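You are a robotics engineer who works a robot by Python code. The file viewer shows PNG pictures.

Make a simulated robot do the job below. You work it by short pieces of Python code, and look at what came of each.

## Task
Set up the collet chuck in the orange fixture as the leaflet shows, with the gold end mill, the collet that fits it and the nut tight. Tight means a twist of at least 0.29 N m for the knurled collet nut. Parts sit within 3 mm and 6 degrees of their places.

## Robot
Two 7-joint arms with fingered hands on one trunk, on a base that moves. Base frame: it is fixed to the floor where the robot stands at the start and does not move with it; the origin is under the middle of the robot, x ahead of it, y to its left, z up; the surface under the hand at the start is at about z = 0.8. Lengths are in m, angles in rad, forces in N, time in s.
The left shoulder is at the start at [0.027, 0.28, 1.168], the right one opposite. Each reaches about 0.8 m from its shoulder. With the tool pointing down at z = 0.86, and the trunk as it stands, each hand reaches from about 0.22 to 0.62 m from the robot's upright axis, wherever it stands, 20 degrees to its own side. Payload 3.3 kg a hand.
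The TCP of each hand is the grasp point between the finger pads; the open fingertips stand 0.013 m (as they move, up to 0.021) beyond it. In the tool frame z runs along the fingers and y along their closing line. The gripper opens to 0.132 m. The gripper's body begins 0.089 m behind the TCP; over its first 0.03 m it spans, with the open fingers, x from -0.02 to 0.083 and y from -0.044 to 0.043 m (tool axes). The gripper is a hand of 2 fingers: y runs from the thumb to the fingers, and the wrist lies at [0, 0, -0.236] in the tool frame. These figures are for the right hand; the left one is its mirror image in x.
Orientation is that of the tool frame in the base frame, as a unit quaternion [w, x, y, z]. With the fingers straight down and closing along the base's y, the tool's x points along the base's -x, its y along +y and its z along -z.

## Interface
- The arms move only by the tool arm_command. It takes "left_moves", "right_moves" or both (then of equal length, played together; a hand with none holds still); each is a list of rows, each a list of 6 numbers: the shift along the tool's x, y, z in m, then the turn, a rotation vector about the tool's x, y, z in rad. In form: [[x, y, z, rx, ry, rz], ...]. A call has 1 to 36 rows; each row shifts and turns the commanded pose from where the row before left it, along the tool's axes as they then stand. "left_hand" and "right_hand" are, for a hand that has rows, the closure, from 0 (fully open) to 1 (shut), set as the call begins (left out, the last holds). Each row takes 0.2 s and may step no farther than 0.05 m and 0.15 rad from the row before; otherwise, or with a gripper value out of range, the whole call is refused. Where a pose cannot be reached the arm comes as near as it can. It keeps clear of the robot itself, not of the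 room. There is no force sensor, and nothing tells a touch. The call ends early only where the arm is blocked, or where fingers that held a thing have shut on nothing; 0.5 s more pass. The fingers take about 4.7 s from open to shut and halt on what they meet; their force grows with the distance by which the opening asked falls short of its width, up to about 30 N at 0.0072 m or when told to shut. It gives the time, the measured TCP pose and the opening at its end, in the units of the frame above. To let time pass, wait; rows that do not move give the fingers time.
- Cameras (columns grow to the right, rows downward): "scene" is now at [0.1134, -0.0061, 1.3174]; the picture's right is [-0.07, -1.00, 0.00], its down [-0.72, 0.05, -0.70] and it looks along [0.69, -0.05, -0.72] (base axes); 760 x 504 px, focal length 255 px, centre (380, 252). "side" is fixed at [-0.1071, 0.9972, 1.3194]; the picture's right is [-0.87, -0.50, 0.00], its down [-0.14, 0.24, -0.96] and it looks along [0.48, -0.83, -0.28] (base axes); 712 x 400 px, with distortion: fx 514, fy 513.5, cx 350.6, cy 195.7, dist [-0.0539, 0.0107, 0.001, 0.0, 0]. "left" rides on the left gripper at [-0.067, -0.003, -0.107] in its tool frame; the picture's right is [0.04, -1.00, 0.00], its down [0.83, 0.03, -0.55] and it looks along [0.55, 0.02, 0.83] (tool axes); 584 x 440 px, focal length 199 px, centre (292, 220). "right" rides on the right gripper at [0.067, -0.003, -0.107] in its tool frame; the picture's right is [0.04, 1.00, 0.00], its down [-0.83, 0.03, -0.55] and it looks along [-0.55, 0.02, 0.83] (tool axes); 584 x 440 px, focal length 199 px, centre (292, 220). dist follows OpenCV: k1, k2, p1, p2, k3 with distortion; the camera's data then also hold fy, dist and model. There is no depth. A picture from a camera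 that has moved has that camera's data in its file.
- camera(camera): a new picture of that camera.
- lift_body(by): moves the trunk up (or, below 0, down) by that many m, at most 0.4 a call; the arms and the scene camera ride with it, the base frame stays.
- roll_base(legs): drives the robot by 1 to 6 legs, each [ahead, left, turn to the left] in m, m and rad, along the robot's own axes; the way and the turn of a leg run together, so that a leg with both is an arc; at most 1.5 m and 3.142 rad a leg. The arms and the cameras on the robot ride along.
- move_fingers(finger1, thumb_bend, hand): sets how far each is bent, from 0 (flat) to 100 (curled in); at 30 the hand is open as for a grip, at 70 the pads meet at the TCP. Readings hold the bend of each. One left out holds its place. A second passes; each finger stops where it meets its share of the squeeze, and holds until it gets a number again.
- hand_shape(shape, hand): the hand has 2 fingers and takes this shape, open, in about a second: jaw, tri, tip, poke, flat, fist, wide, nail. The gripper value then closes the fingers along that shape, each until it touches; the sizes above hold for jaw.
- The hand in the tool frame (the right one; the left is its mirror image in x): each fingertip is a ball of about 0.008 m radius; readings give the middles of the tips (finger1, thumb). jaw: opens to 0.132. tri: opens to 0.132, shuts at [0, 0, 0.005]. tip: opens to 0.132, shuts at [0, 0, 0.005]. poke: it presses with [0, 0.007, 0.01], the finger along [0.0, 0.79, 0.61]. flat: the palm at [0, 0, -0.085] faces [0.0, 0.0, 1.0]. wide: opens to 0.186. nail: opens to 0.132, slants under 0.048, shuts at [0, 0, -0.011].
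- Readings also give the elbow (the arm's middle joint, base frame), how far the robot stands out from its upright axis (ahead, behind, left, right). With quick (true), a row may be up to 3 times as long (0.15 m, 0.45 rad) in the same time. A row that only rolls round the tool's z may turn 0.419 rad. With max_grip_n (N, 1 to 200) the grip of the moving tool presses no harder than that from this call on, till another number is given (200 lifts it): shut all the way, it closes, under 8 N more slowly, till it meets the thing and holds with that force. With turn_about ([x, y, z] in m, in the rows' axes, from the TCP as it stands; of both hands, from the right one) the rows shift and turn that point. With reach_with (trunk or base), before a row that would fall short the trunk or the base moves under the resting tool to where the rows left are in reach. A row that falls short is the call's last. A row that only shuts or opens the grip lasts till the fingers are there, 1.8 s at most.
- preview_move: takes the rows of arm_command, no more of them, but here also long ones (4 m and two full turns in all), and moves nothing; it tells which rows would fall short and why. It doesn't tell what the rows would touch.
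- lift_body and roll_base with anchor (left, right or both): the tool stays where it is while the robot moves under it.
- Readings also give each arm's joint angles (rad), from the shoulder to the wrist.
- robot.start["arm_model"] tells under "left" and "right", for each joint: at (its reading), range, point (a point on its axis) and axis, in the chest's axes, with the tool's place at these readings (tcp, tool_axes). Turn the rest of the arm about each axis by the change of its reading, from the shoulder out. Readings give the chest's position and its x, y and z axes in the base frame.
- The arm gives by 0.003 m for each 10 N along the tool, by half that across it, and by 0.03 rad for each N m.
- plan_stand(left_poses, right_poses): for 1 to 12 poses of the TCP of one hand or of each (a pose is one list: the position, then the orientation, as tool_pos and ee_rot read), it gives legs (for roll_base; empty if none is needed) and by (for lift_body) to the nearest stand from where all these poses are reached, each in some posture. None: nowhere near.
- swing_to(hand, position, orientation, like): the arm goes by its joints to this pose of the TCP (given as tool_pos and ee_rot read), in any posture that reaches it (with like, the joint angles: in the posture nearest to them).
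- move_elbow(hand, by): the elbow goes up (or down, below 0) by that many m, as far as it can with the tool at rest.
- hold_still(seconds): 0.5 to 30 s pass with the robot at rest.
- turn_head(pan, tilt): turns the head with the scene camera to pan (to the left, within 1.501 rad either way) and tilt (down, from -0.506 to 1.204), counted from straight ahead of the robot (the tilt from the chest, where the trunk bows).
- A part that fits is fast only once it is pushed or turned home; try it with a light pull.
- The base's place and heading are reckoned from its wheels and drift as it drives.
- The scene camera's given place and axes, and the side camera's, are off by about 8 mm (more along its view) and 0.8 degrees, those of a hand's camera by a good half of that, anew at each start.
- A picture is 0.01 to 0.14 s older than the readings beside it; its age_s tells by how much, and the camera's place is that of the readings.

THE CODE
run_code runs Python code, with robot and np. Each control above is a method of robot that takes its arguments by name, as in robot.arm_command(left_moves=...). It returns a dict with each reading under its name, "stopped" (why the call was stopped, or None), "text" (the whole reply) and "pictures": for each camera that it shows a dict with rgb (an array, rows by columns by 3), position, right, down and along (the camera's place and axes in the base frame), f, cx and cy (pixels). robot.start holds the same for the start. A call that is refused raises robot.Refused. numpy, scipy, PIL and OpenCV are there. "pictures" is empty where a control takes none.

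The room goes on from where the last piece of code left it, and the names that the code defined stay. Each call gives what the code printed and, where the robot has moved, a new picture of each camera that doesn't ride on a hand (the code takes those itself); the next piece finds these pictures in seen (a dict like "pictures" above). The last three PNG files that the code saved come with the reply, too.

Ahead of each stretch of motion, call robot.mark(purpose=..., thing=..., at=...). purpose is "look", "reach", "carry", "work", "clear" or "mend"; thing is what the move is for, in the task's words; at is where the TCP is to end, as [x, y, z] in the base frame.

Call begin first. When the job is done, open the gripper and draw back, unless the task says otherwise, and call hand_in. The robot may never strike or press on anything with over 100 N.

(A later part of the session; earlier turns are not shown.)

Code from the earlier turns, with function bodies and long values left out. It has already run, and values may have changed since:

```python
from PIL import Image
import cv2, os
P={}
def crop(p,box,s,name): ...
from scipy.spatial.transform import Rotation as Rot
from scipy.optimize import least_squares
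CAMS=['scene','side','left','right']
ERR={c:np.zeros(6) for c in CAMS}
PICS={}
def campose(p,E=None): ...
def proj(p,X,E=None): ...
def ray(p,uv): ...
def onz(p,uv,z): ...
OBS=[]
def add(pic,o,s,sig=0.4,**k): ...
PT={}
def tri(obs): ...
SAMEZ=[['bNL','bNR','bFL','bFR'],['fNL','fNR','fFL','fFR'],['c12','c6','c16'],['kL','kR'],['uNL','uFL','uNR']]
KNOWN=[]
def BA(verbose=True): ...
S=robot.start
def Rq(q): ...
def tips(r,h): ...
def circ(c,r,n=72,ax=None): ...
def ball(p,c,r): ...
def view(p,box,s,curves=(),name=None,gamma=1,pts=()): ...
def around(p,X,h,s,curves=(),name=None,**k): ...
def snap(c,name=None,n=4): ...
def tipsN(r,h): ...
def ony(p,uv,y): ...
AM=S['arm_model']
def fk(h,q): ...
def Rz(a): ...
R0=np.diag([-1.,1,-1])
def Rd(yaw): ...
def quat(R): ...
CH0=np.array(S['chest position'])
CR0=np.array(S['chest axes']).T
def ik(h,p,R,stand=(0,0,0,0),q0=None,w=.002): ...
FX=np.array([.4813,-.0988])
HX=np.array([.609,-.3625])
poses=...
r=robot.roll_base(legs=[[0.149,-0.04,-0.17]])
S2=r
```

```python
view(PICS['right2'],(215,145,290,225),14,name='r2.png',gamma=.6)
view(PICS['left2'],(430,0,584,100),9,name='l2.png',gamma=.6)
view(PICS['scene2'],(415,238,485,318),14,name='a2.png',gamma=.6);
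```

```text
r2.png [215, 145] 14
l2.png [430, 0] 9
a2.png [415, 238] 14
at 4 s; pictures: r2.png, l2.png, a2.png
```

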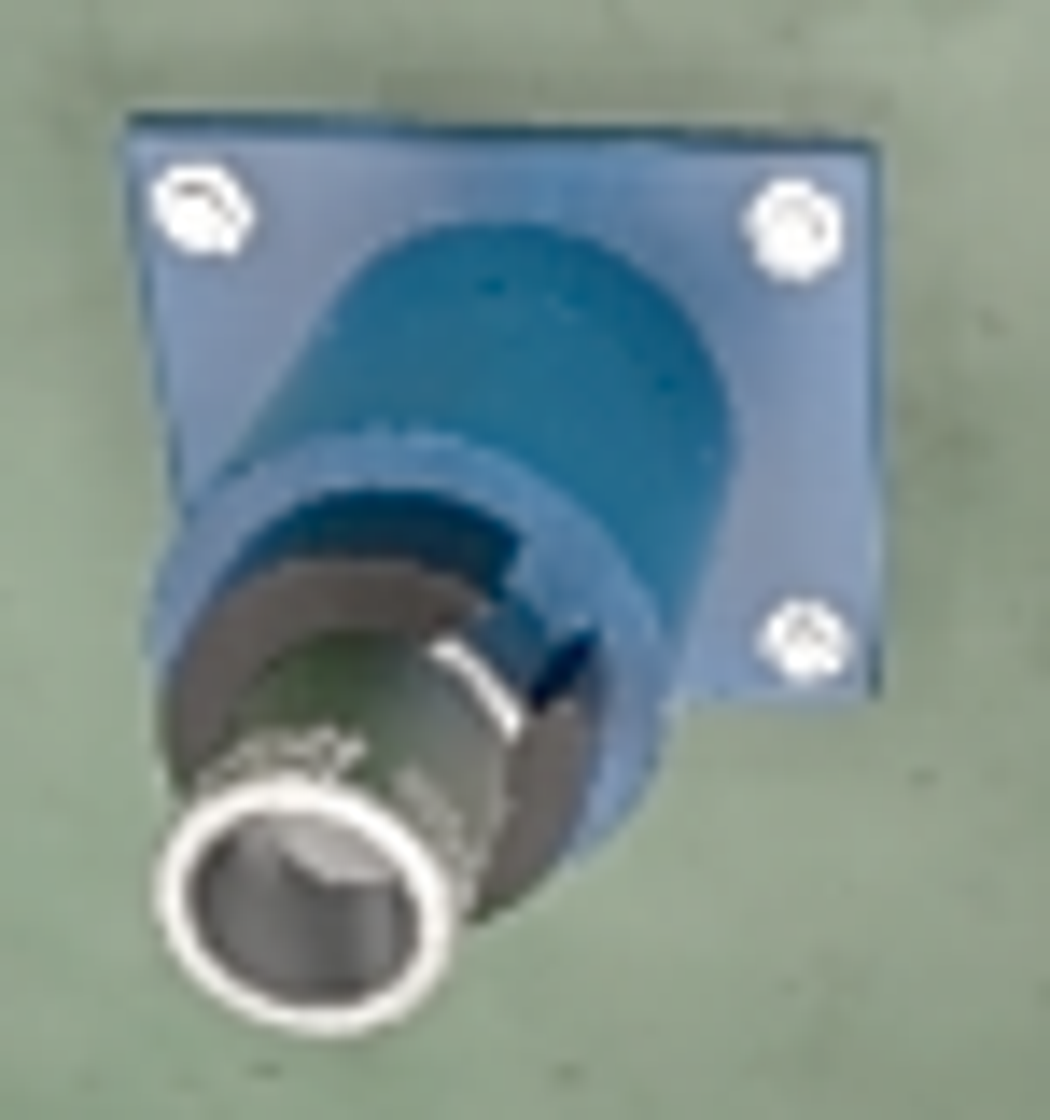

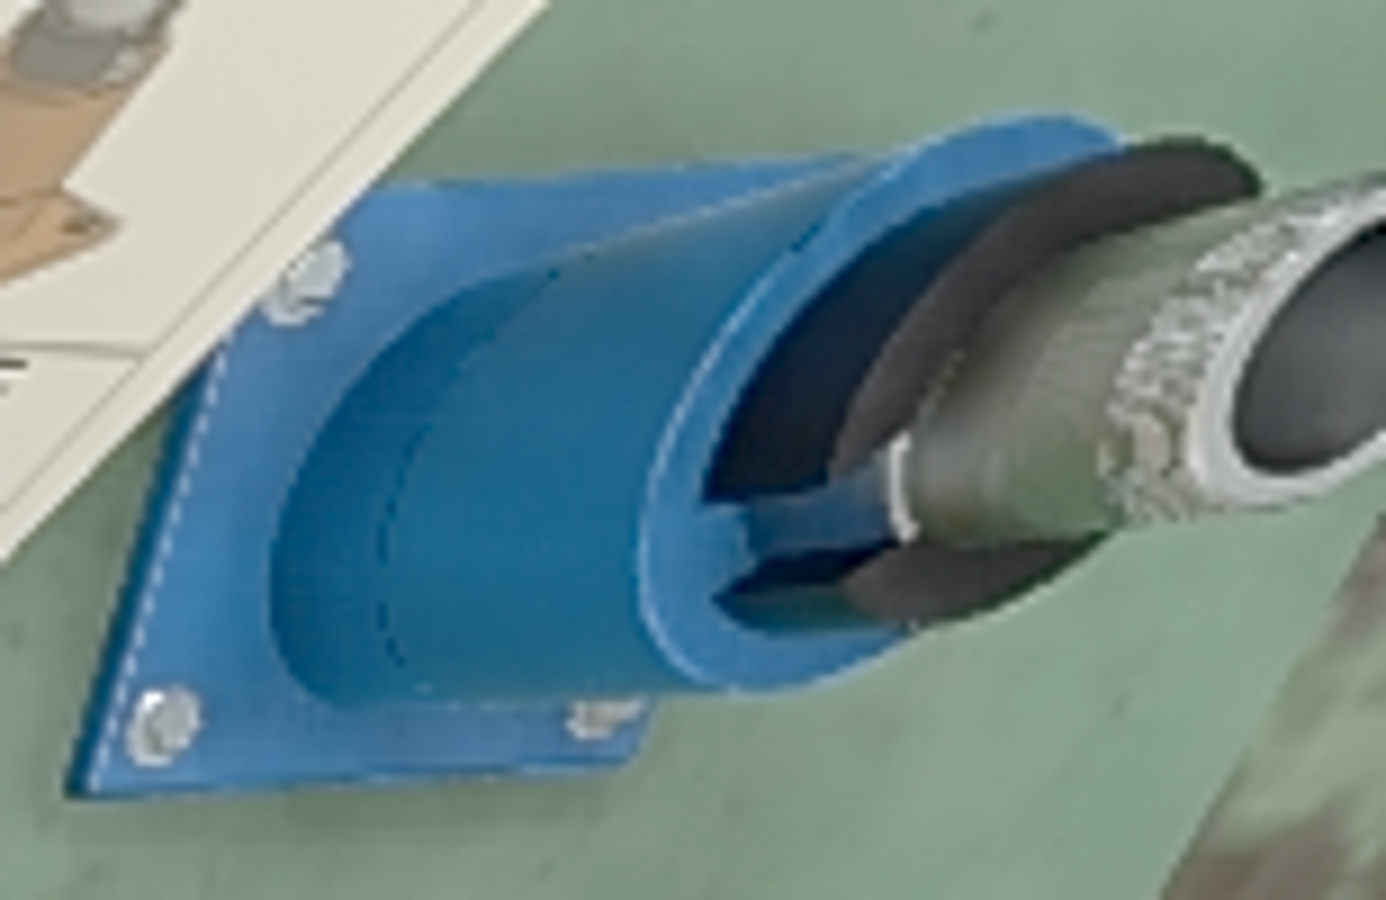

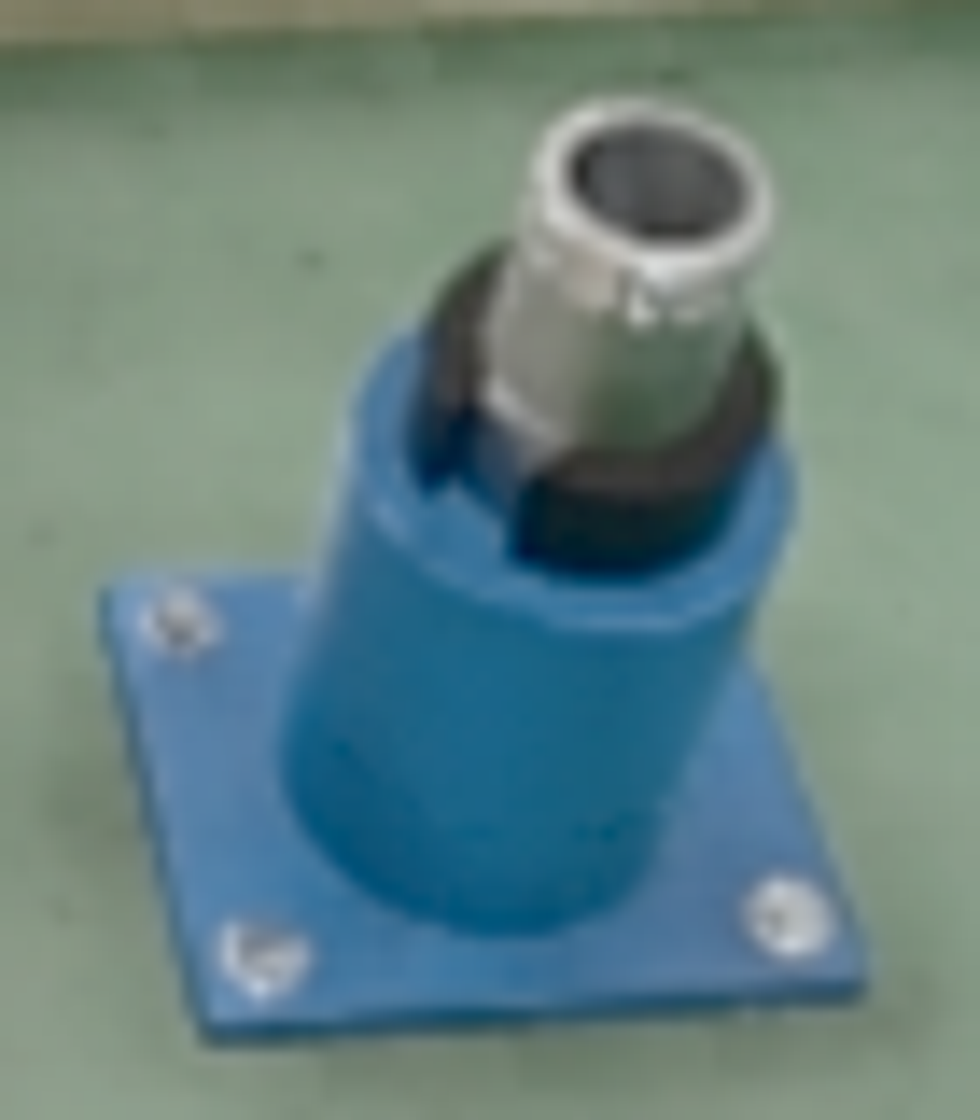

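```python
add('right2',(315,25),6,bNR=(746,104),bNL=(1584,139),bFR=(549,695),bFL=(1212,719),c16=(910,366),c6=(1166,323),c12=(1506,313),mill=(871,604),peg=(820,257),nut=(1092,600),fNR=(137,323),fFR=(103,587),kR=(266,492),kL=(487,497),hole=(364,492))
add('left2',(185,105),7,bFL=(66,137),bFR=(826,93),bNL=(202,597),bNR=(836,568),c12=(213,521),c6=(484,494),c16=(676,448),nut=(353,267),mill=(719,312),peg=(741,489),fFL=(1044,185),fFR=(1345,169),fNL=(1029,411),kL=(1170,391),kR=(1378,380),hole=(1266,376))
add('scene2',(160,315),6,bFL=(279,164),bFR=(926,117),bNL=(71,669),bNR=(871,603),c12=(168,478),c6=(483,429),c16=(706,372),nut=(464,221),mill=(753,132),peg=(776,487),fNL=(1099,388),fNR=(1378,365),fFR=(1359,160),kL=(1126,146),kR=(1310,134),hole=(1221,155))
add('right2',(215,145),14,uNR=(203,210),uNL=(795,230),uFL=(805,642),htop=(306,910))
add('left2',(430,0),9,uNL=(164,725),uFL=(304,282))
add('scene2',(415,238),14,uFL=(178,622),uNL=(262,953),uNR=(790,915),htop=(657,180))
add('right2',(215,145),14,.7,sbn=(523,537),sbf=(597,630),stn=(487,603),stf=(575,700))
add('left2',(430,0),9,.7,sbf=(702,500),sbn=(711,598),stf=(828,478),stn=(838,583))
add('scene2',(415,238),14,.7,sbf=(428,492),sbn=(507,555),stn=(528,480))
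for k,p in PICS.items(): p['name']=k; p['old']=(k[-1] in '01') or p['cam']=='side'
ERR['G']=np.zeros(3)
def campose(p,E=None):
    E=E or ERR
    if 'R' not in p:
        U,_,Vt=np.linalg.svd(np.array([p['right'],p['down'],p['along']]).T); p['R']=U@Vt
    e=E[p['cam']]+E.get('p_'+str(p.get('name')),0); R=p['R']
    t=np.array(p['position'])+R@e[:3]; R=R@cv2.Rodrigues(e[3:])[0]
    if p.get('old') or p['cam']=='side':
        G=E['G']; Q=cv2.Rodrigues(np.array([0,0,G[2]]))[0]; t=Q@t+[G[0],G[1],0]; R=Q@R
    return t,R
_snap=snap
def snap(c,name=None,n=4):
    p=_snap(c,name,n); p['name']=name; return p
SAMEZ+= [['sbn','sbf'],['stn','stf']]
def BA(verbose=True,show=None):
    names=sorted(set(o[1] for o in OBS)); pics=sorted(set(o[0] for o in OBS)|set(k[0] for k in KNOWN))
    keys=CAMS+['p_'+k for k in pics if PICS[k]['cam']!='side']; n0=6*len(keys)+3
    X0=[PT[n] if n in PT else tri([(o[0],o[2]) for o in OBS if o[1]==n]) for n in names]
    x0=np.r_[np.concatenate([ERR.get(c,np.zeros(6)) for c in keys]),ERR['G'],np.concatenate(X0)]
    ix={n:i for i,n in enumerate(names)}
    grp=[(k,[ix[o[1]] for o in OBS if o[0]==k],np.array([o[2] for o in OBS if o[0]==k]),np.array([[o[3]] for o in OBS if o[0]==k])) for k in pics]
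    def un(x):
        E={c:x[6*i:6*i+6] for i,c in enumerate(keys)}; E['G']=x[n0-3:n0]; return E,x[n0:].reshape(-1,3)
    def f(x):
        E,X=un(x); r=[]
        for k,ii,uv,s in grp:
            if ii: r.append(((proj(PICS[k],X[ii],E)-uv)/s).ravel())
        for pic,Xk,uv,s in KNOWN: r.append((proj(PICS[pic],Xk,E)-uv)/s)
        for c in keys:
            if c[:2]=='p_': r.append(E[c]/np.array([.0005]*3+[.0015]*3))
            else: r.append(E[c]/((1 if c in('scene','side') else .6)*np.array([.005,.005,.008,.009,.009,.009])))
        r.append(E['G']/.01)
        for g in SAMEZ:
            zs=X[[ix[n] for n in g],2]; r.append((zs-zs.mean())/.0003)
        return np.concatenate(r)
    s=least_squares(f,x0,x_scale=.01,loss='soft_l1',f_scale=2,max_nfev=25)
    E,X=un(s.x); ERR.update(E); PT.update(dict(zip(names,X)))
    SE,SX=un(np.sqrt(np.diag(np.linalg.inv(s.jac.T@s.jac))))
    if verbose:
        for c in CAMS+['G']: print(c,E[c],SE[c])
        for n in (show or names): print(n,PT[n],SX[ix[n]])
        for pic,n,uv,sg in OBS:
            e=proj(PICS[pic],PT[n])-uv
            if np.linalg.norm(e)>.7: print('res',pic,n,e)
BA()
FX=np.mean([PT[k] for k in['fNL','fNR','fFL','fFR']],0)[:2]; print('FX',FX,(PT['kL']+PT['kR'])/2,PT['hole'])
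HX=((PT['uFL']+PT['uNR'])/2)[:2]; print('HX',HX,PT['htop'])
def ang(v): return np.degrees(np.arctan2(v[1],v[0]))
print('keys',ang(PT['kL']-PT['kR']),ang(PT['fNL']+PT['fFL']-PT['fNR']-PT['fFR']),ang(PT['bNL']+PT['bFL']-PT['bNR']-PT['bFR']))
print('slot',ang((PT['sbn']+PT['sbf'])[:2]/2-HX),ang((PT['stn']+PT['stf'])[:2]/2-HX),np.linalg.norm(PT['sbn']-PT['sbf']),np.linalg.norm(PT['stn']-PT['stf']))
```

```text
scene [ 0.0041 -0.0046  0.0067 -0.007  -0.0092  0.0031] [0.0013 0.0015 0.0009 0.003  0.0027 0.0021]
side [-0.0005  0.0028 -0.0022 -0.0035 -0.0013 -0.0049] [0.0028 0.0027 0.004  0.0023 0.0026 0.0028]
left [ 0.0041 -0.0046 -0.0033  0.0075 -0.0038  0.0016] [0.0011 0.0012 0.001  0.0031 0.0026 0.0024]
right [ 0.0003 -0.0008 -0.0025 -0.0074 -0.0044  0.0007] [0.001  0.0011 0.001  0.0027 0.0023 0.0021]
G [-0.     -0.0003 -0.0004] [0.0008 0.001  0.0015]
bFL [0.6169 0.2751 0.8103] [0.0013 0.0013 0.0014]
bFR [0.5736 0.0155 0.8103] [0.0011 0.0008 0.0014]
bNL [0.4451 0.3036 0.8103] [0.0011 0.0012 0.0014]
bNR [0.4024 0.0437 0.8104] [0.0009 0.0007 0.0014]
c12 [0.486  0.2651 0.849 ] [0.001  0.001  0.0012]
c16 [0.4767 0.0896 0.8491] [0.0009 0.0007 0.0012]
c6 [0.4754 0.1633 0.8492] [0.0009 0.0008 0.0012]
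fFL [ 0.5297 -0.054   0.8139] [0.0011 0.0008 0.0014]
fFR [ 0.5123 -0.1562  0.8139] [0.0011 0.0008 0.0014]
fNL [ 0.451  -0.0409  0.8139] [0.001  0.0007 0.0014]
fNR [ 0.4341 -0.1433  0.814 ] [0.001  0.0008 0.0014]
hole [ 0.4814 -0.0986  0.9131] [0.0009 0.0007 0.0013]
htop [ 0.6106 -0.3631  0.9822] [0.0017 0.0015 0.0018]
kL [ 0.4865 -0.0682  0.9232] [0.0008 0.0006 0.001 ]
kR [ 0.4766 -0.1291  0.9232] [0.0008 0.0007 0.001 ]
mill [0.533  0.0595 0.9044] [0.0009 0.0007 0.0011]
nut [0.5587 0.1844 0.839 ] [0.0011 0.0009 0.0014]
peg [0.4448 0.0744 0.8145] [0.0009 0.0007 0.0014]
sbf [ 0.6055 -0.332   0.9139] [0.0015 0.0016 0.0021]
sbn [ 0.5891 -0.3393  0.9139] [0.0015 0.0016 0.0021]
stf [ 0.6058 -0.3322  0.9372] [0.0015 0.0017 0.002 ]
stn [ 0.5891 -0.3401  0.9371] [0.0015 0.0016 0.002 ]
uFL [ 0.6572 -0.3182  0.8141] [0.0015 0.0013 0.0018]
uNL [ 0.5792 -0.3052  0.814 ] [0.0014 0.0012 0.0018]
uNR [ 0.5619 -0.4076  0.814 ] [0.0015 0.0016 0.0018]
res scene0 kL [ 0.2271 -0.6744]
res scene0 htop [-0.7416  0.1717]
FX [ 0.4818 -0.0986] [ 0.4815 -0.0986  0.9232] [ 0.4814 -0.0986  0.9131]
HX [ 0.6096 -0.3629] [ 0.6106 -0.3631  0.9822]
keys 80.73596826107942 80.50691783755859 80.60065946732634
slot 114.24131076650971 114.33859096442004 0.01793393262851388 0.018449632866936606
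at 4 s; pictures: none, as the robot has not moved
```

```python
def C3(xy,z): return np.array([xy[0],xy[1],z])
p=PICS['left0']
def rad(p,o,s,UVs,c):
    return np.round([1000*np.linalg.norm(onz(p,(o[0]+U/s,o[1]+V/s),c[2])-c) for U,V in UVs],1)
print('c12 bore',rad(p,(200,0),7,[(173,598),(230,598),(198,568),(203,628)],PT['c12']),'out',rad(p,(200,0),7,[(139,595),(265,605),(195,526),(208,672)],PT['c12']))
print('c16 bore',rad(p,(200,0),7,[(920,603),(994,603),(962,561),(952,646)],PT['c16']))
print('c6 bore',rad(p,(200,0),7,[(625,627),(657,627),(641,609),(641,645)],PT['c6']))
print('nut bore',rad(p,(200,0),7,[(471,157),(570,157),(521,90),(521,224)],PT['nut']),'out',rad(p,(200,0),7,[(405,150),(637,160),(525,317)],PT['nut']))
print('fix',rad(p,(385,20),10,[(1383,300),(1210,128),(700,650),(880,880)],PT['hole']),rad(p,(385,20),10,[(1240,420),(1130,298),(832,610),(940,748)],PT['hole']))
print('key w',np.linalg.norm(onz(p,(385+80.5,20+42.2),.9135)-onz(p,(385+73.3,20+56.5),.9135)))
p=PICS['side2']
cs=[circ(C3(PT['c12'],z),r) for z,r in [(.849,.0135),(.843,.0165),(.809,.012)]]+[circ(C3(PT['nut'],z),.026) for z in(.839,.809)]+[circ(C3(PT['mill'],z),r) for z,r in[(.9044,.006),(.864,.006),(.839,.016),(.809,.016)]]
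view(p,(255,218,345,312),13,cs,'a.png',gamma=.7)
view(p,(255,218,345,312),13,[],'l.png',gamma=.7)
view(PICS['left2'],(205,0,450,95),6,name='r.png',gamma=.8);
```

```text
c12 bore [6.8 6.5 5.7 5.9] out [14.6 14.6 13.6 14.7]
c16 bore [8.4 8.9 8.3 8.1]
c6 bore [3.6 3.9 3.8 3.3]
nut bore [10.5 10.2 10.1 10.2] out [24.2 24.2 25.2]
fix [39.  40.1 40.7 39.6] [23.3 24.4 24.3 23.6]
key w 0.015180316866061784
a.png [255, 218] 13
l.png [255, 218] 13
r.png [205, 0] 6
at 4 s; pictures: a.png, l.png, r.png
```

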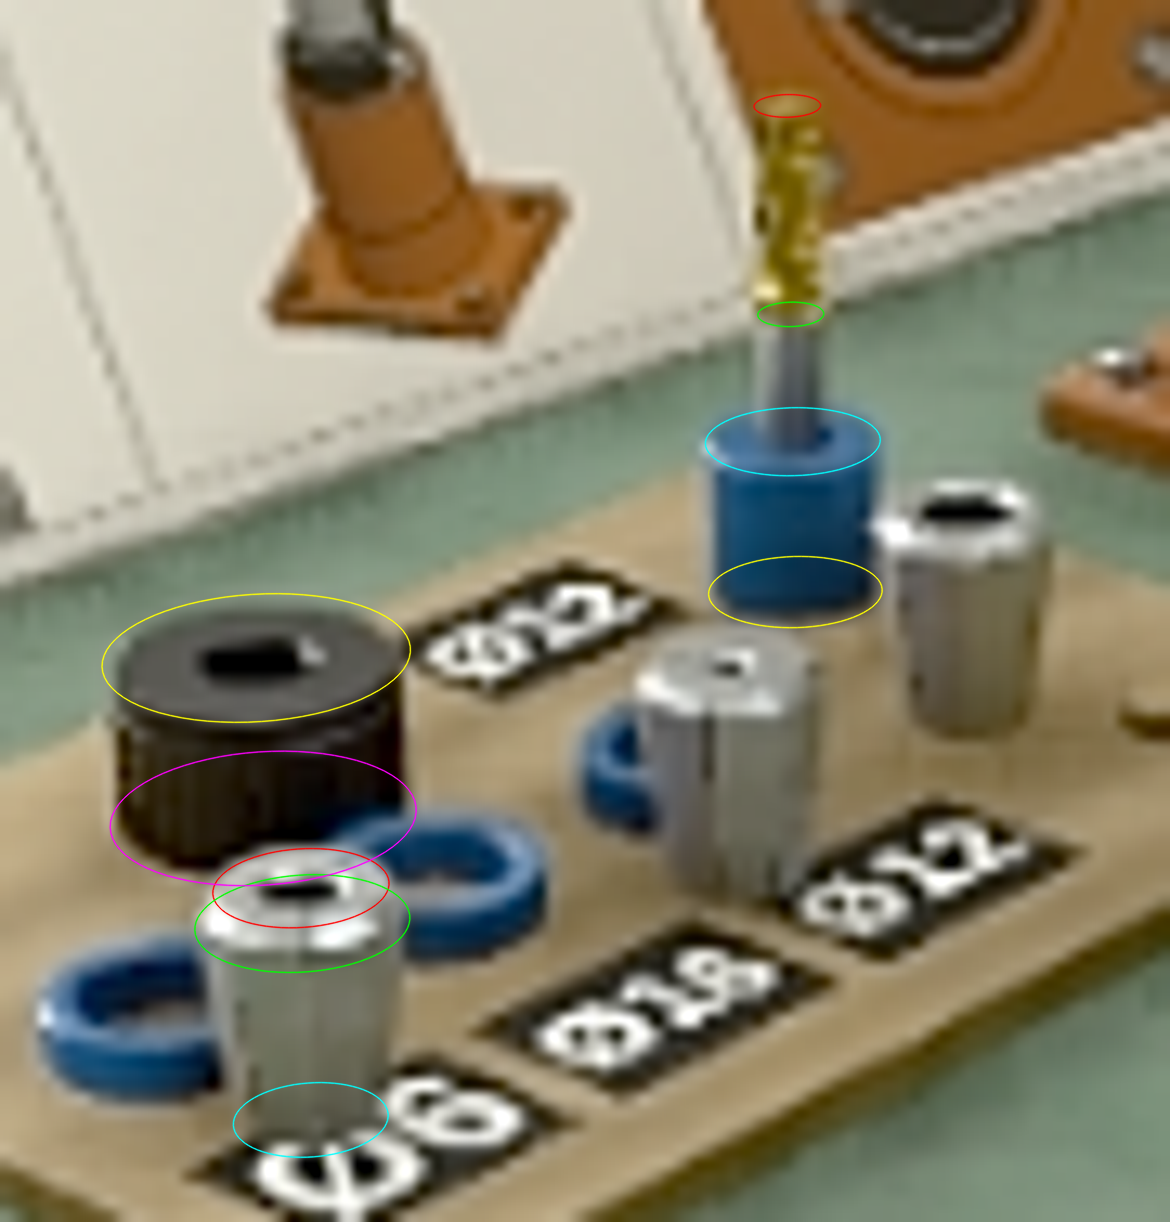

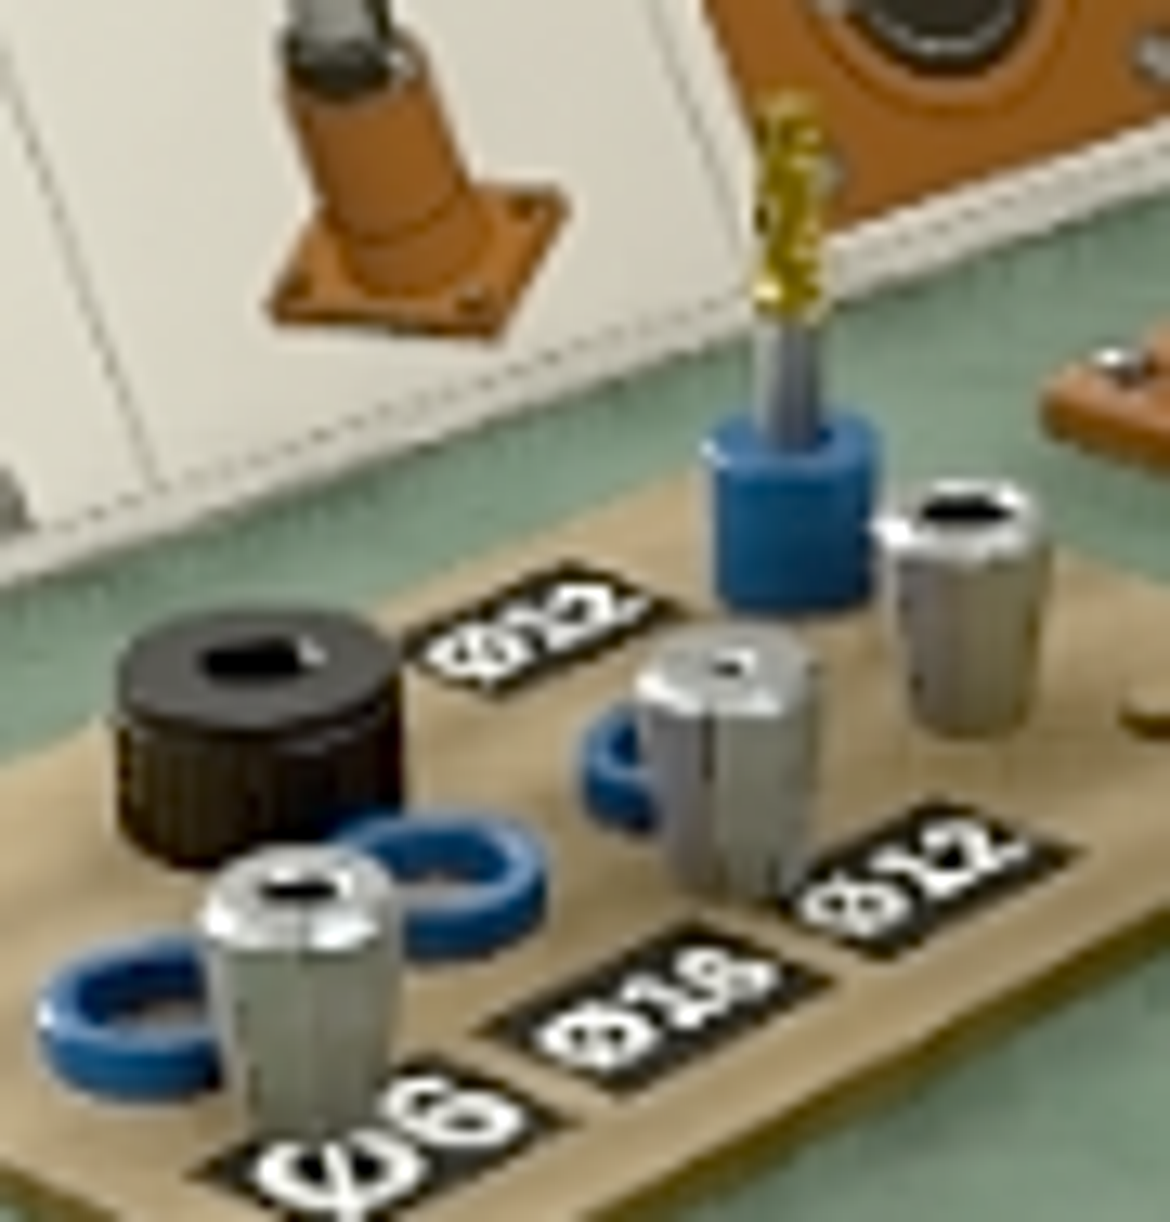

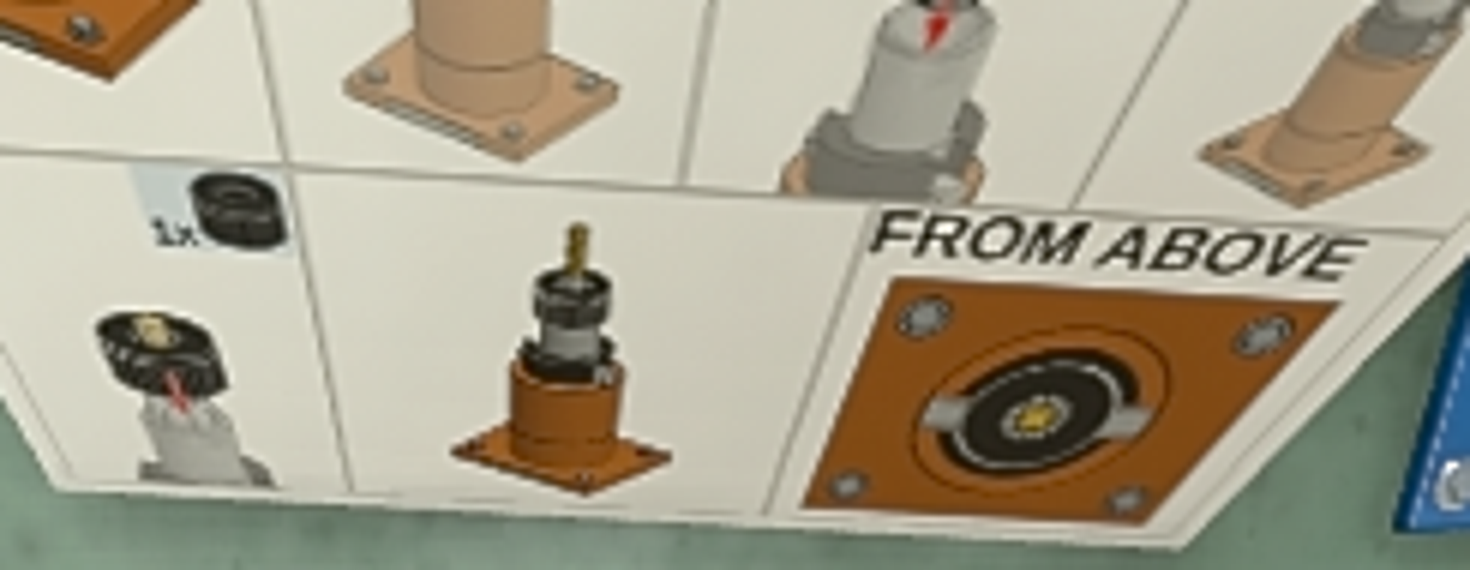

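```python
CMD={h:[np.array(S2[h+'_tool_pos']),Rq(S2[h+'_ee_rot'])] for h in['left','right']}
LAST=S2
def yawtilt(R):
    M=R@R0.T; y=np.degrees(np.arctan2(M[1,0]-M[0,1],M[0,0]+M[1,1])); return round(y,2),np.degrees(R[:2,2]).round(2)
def path(h,pts,R1=None,step=.03,rstep=.12,n=None,blend=.04,rspan=(0,1),ease=True):
    p0,Ra=CMD[h]; R1=Ra if R1 is None else R1
    W=[p0]+[np.array(p,float) for p in pts]; D=[W[0]]
    for i in range(1,len(W)-1):
        a,b,c=W[i-1:i+2]; la,lc=np.linalg.norm(a-b),np.linalg.norm(c-b)
        A=b+(a-b)/la*min(blend,la/2); Cc=b+(c-b)/lc*min(blend,lc/2)
        D+=[(1-t)**2*A+2*t*(1-t)*b+t*t*Cc for t in np.linspace(0,1,12)]
    D=np.array(D+[W[-1]]); s=np.r_[0,np.cumsum(np.linalg.norm(np.diff(D,axis=0),axis=1))]
    rv=Rot.from_matrix(Ra.T@R1).as_rotvec()
    if n is None: n=max(1,int(np.ceil(max(s[-1]/step,np.linalg.norm(rv)/rstep/(rspan[1]-rspan[0])))))+(2 if ease else 0)
    w=np.ones(n)
    if ease and n>=4: w[0]=w[-1]=.35; w[1]=w[-2]=.7
    out=[]
    for t in np.cumsum(w)/w.sum():
        out.append((np.array([np.interp(t*s[-1],s,D[:,k]) for k in range(3)]),Ra@Rot.from_rotvec(rv*np.clip((t-rspan[0])/(rspan[1]-rspan[0]),0,1)).as_matrix()))
    return out
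def torows(h,ps):
    p,R=CMD[h]; rows=[]
    for q,Q in ps:
        rows.append([float(v) for v in np.r_[R.T@(q-p),Rot.from_matrix(R.T@Q).as_rotvec()]]); p,R=q,Q
    return rows
def rep(r,h):
    print(h,'t',r['clock'],'pos',np.array(r[h+'_tool_pos']),'err mm',(1000*(np.array(r[h+'_tool_pos'])-CMD[h][0])).round(1),'yaw/tilt',*yawtilt(Rq(r[h+'_ee_rot'])),'cmd yaw',yawtilt(CMD[h][1])[0],'w',r[h+'_gripper_width'])
    print('   tips',r[h+'_fingertips'],'bend',r[h+'_bend'],'q',r[h+'_joint angles'],'chest',r['chest position'],'stopped',r['stopped'])
def run(left=None,right=None,**k):
    global LAST
    a={}
    for h,ps in(('left',left),('right',right)):
        if ps: a[h+'_moves']=torows(h,ps)
    r=robot.arm_command(**a,**k); LAST=r
    for h,ps in(('left',left),('right',right)):
        if ps: CMD[h]=[ps[-1][0].copy(),ps[-1][1].copy()]; rep(r,h)
    if r['stopped']: print(r['text'])
    return r
def prev(left=None,right=None):
    a={h+'_moves':torows(h,ps) for h,ps in(('left',left),('right',right)) if ps}
    print(robot.preview_move(**a)['text'])
def still(h,n=1): return [(CMD[h][0].copy(),CMD[h][1].copy())]*n
def clo(w): return float(1-w/.132)
HX=np.array([.6099,-.363])
prev(right=path('right',[C3(HX,1.03),C3(HX,.966),C3(HX,1.10),C3(FX,1.10),C3(FX,.966)],Rd(-40),n=36,blend=.001))
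p=PICS['right0']
im=Image.fromarray(p['rgb']).crop((325,345,355,370)).rotate(180); im.resize((im.width*25,im.height*25),Image.BICUBIC).save('r.png')
```

```text
every row is in reach
right fingertips at the last pose, as now bent (base frame): [[0.528, -0.041, 0.962], [0.433, -0.155, 0.961]]
at 4 s; pictures: scene, side, r.png
```

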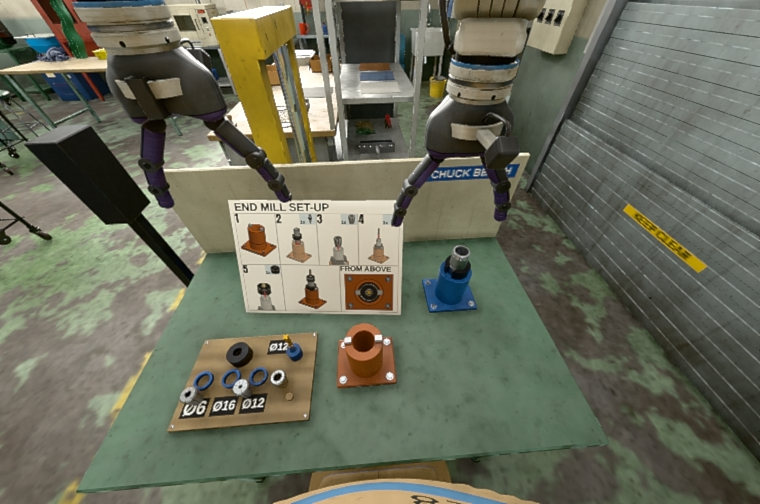

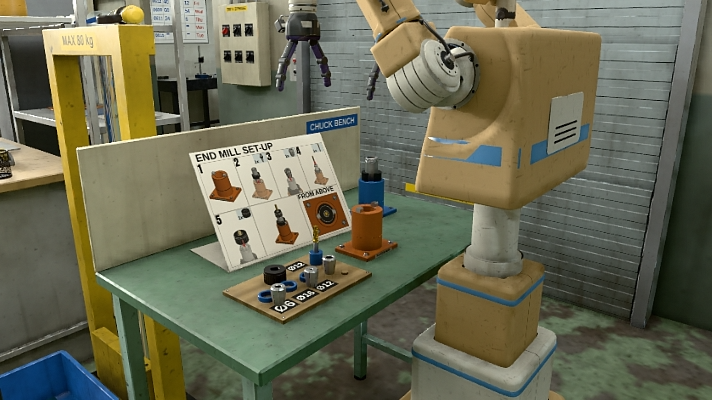

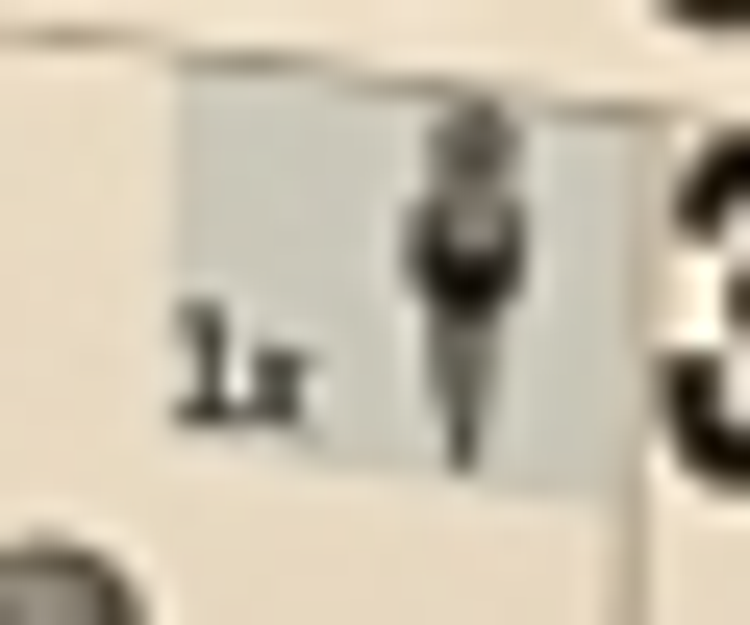

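```python
robot.mark(purpose='reach',thing='collet chuck in the blue stand',at=list(C3(HX,.966)))
r=run(right=path('right',[C3(HX,1.07),C3(HX,1.015)],Rd(-15)),right_hand=clo(.066))
p=snap('right','right3')
def seg(a,b): return np.array([a,b])
def holder(c,yaw,ax=None):
    # c = centre of the nose top
    Q=np.eye(3) if ax is None else Rot.align_vectors([ax],[[0,0,1]])[0].as_matrix()
    Q=Q@Rz(np.radians(yaw))
    cs=[circ([0,0,0],.02),circ([0,0,0],.016),circ([0,0,-.045],.0315),circ([0,0,-.069],.0315)]
    for s in(1,-1): cs.append(np.array([[s*.0302,y,z] for y,z in[(.009,-.045),(.009,-.069),(-.009,-.069),(-.009,-.045)]]))
    return [x@Q.T+c for x in cs]
view(p,(0,0,584,440),2,name='r.png')
around(p,C3(HX,.93),75,8,holder(C3(HX,.982),114.3),'r2.png',gamma=.7);
```

```text
right t 7.0 pos [ 0.6064 -0.3646  1.0158] err mm [-3.5 -1.6  0.8] yaw/tilt -15.17 [0.03 0.23] cmd yaw -15.0 w 0.0663
   tips [[0.0009, 0.0405, 0.0052], [-0.0001, -0.0422, 0.0048]] bend [50.0, 50.0] q [1.944, 0.112, -2.332, 0.974, -1.148, 0.689, 0.969] chest [0.1462, -0.0533, 1.2673] stopped None
r.png [0, 0] 2
r2.png [221, 96] 8
at 7 s; pictures: scene, side, r.png, r2.png
```

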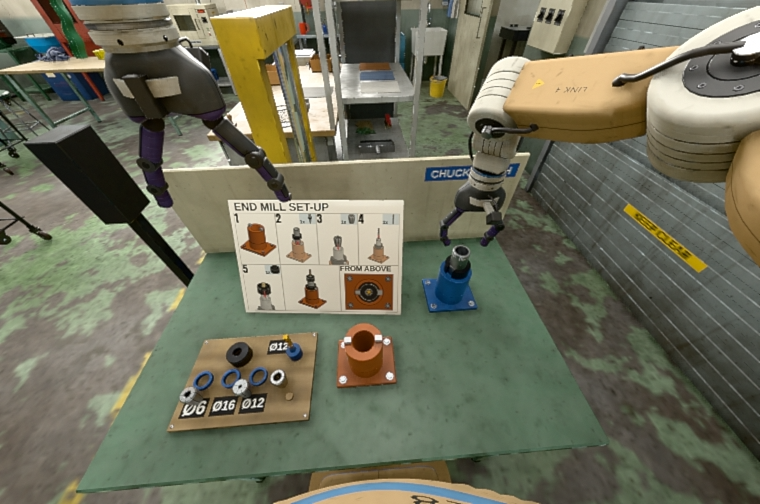

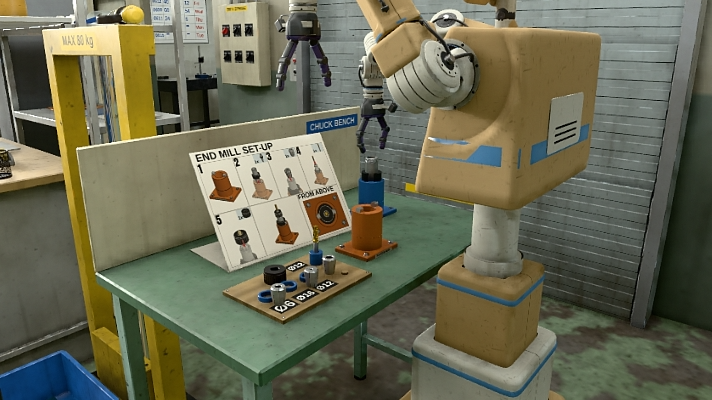

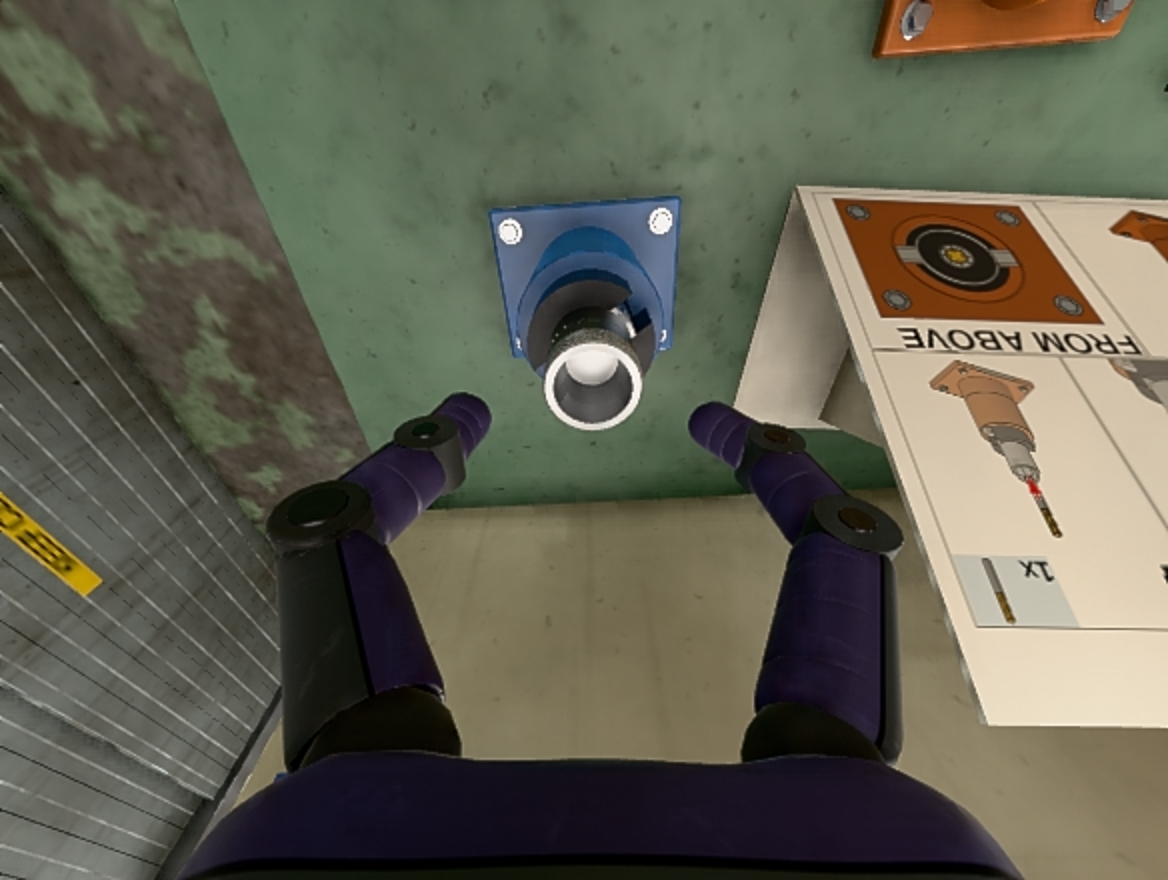

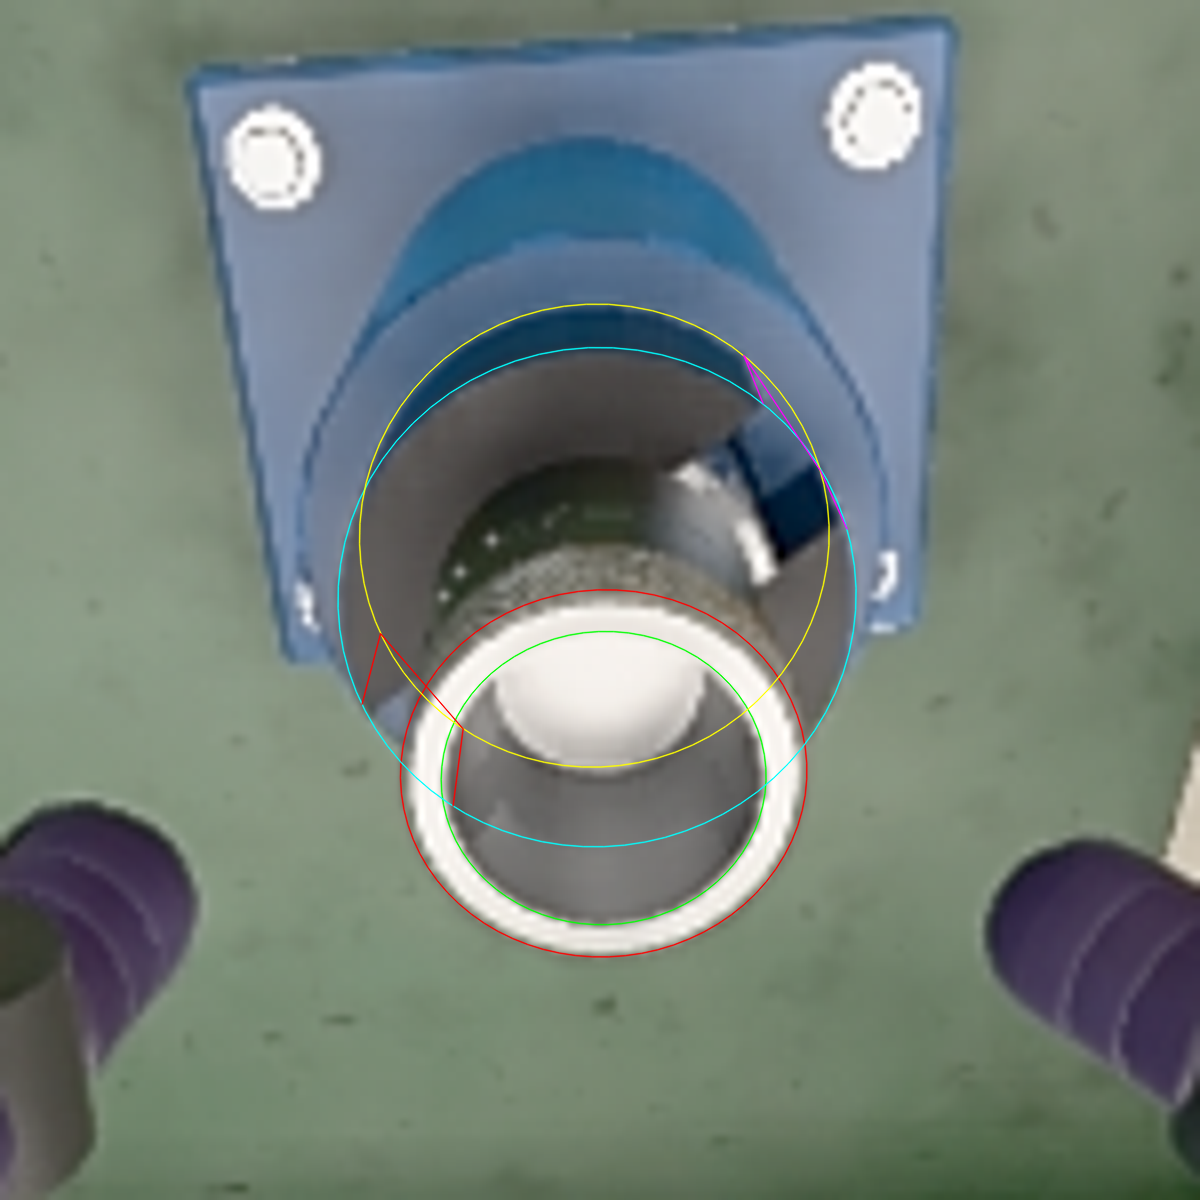

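```python
print(p['r'])
MOUNT={}
for h in['left','right']:
    R=Rq(S[h+'_ee_rot']); MOUNT[h]=(R.T@(P[h]['position']-S[h+'_tool_pos']),R.T@PICS[h+'0']['R']); print(MOUNT[h])
    R=Rq(S2[h+'_ee_rot']); print(R.T@(PICS[h+'2']['position']-S2[h+'_tool_pos']),R.T@PICS[h+'2']['R'])
R=Rq(r['right_ee_rot']); print(R.T@(p['position']-r['right_tool_pos']),R.T@p['R'])
def toolof(p):
    t,M=MOUNT[p['cam']]; campose(p); R=p['R']@M.T; return p['position']-R@t,R
print(toolof(p))
```

```text
{'stopped': None, 'text': 'taken', 'taken': ''}
(array([-0.0675, -0.0031, -0.1068]), array([[ 0.0431,  0.8322,  0.5528],
       [-0.9991,  0.0357,  0.0241],
       [ 0.0004, -0.5533,  0.833 ]]))
[-0.0665 -0.0018 -0.1084] [[ 0.0406  0.8318  0.5535]
 [-0.9992  0.0338  0.0225]
 [-0.     -0.554   0.8325]]
(array([ 0.0672, -0.0042, -0.1076]), array([[ 0.0412, -0.8325, -0.5525],
       [ 0.9991,  0.0347,  0.0223],
       [ 0.0006, -0.553 ,  0.8332]]))
[ 0.0674 -0.0041 -0.1071] [[ 0.0397 -0.8327 -0.5523]
 [ 0.9992  0.0321  0.0234]
 [-0.0018 -0.5528  0.8333]]
[ 0.0659 -0.0035 -0.1062] [[ 0.0411 -0.8323 -0.5528]
 [ 0.9992  0.0348  0.0219]
 [ 0.001  -0.5532  0.833 ]]
(array([ 0.6078, -0.3643,  1.0144]), array([[-0.9651,  0.2619,  0.0007],
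       [ 0.2619,  0.9651,  0.0035],
       [ 0.0002,  0.0036, -1.    ]]))
at 7 s; pictures: none, as the robot has not moved
```

```python
def orth(M):
    U,_,Vt=np.linalg.svd(M); return U@Vt
MOUNT['right']=(np.array([.067,-.0033,-.107]),orth(np.array([[.0409,-.8325,-.5526],[.9992,.0341,.0226],[0,-.553,.8332]])))
MOUNT['left']=(np.array([-.067,-.0033,-.107]),orth(np.array([[.0409,.8325,.5526],[-.9992,.0341,.0226],[0,-.553,.8332]])))
def rept(p):
    t,R=toolof(p); print(p['cam'],'tool by cam',t,'err mm',(1000*(t-CMD[p['cam']][0])).round(1),yawtilt(R)); return t,R
t,R=rept(p)
CMD['right'][0]=.67*t+.33*np.array(r['right_tool_pos'])
r=run(right=path('right',[C3(HX+[0,.0003],.967)],step=.02))
p=snap('right','right4'); rept(p)
view(p,(170,80,430,310),5,holder(C3(HX,.982),114.3)+[ball(p,t,.008) for t in tips(r,'right')],'r2.png',gamma=.7);
```

```text
right tool by cam [ 0.6074 -0.3651  1.015 ] err mm [-2.5 -2.1 -0. ] (np.float64(-15.17), array([0.03, 0.17]))
right t 8.4 pos [ 0.6119 -0.3604  0.9678] err mm [2.  2.3 0.8] yaw/tilt -15.17 [-0.2   0.26] cmd yaw -15.0 w 0.0663
   tips [[0.0009, 0.0405, 0.0052], [-0.0001, -0.0422, 0.0048]] bend [50.0, 50.0] q [1.812, 0.093, -2.295, 0.888, -1.133, 0.611, 0.946] chest [0.1468, -0.0533, 1.2671] stopped None
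right tool by cam [ 0.6131 -0.3595  0.9668] err mm [ 3.2  3.2 -0.2] (np.float64(-15.16), array([-0.14,  0.29]))
r2.png [170, 80] 5
at 8 s; pictures: scene, side, r2.png
```

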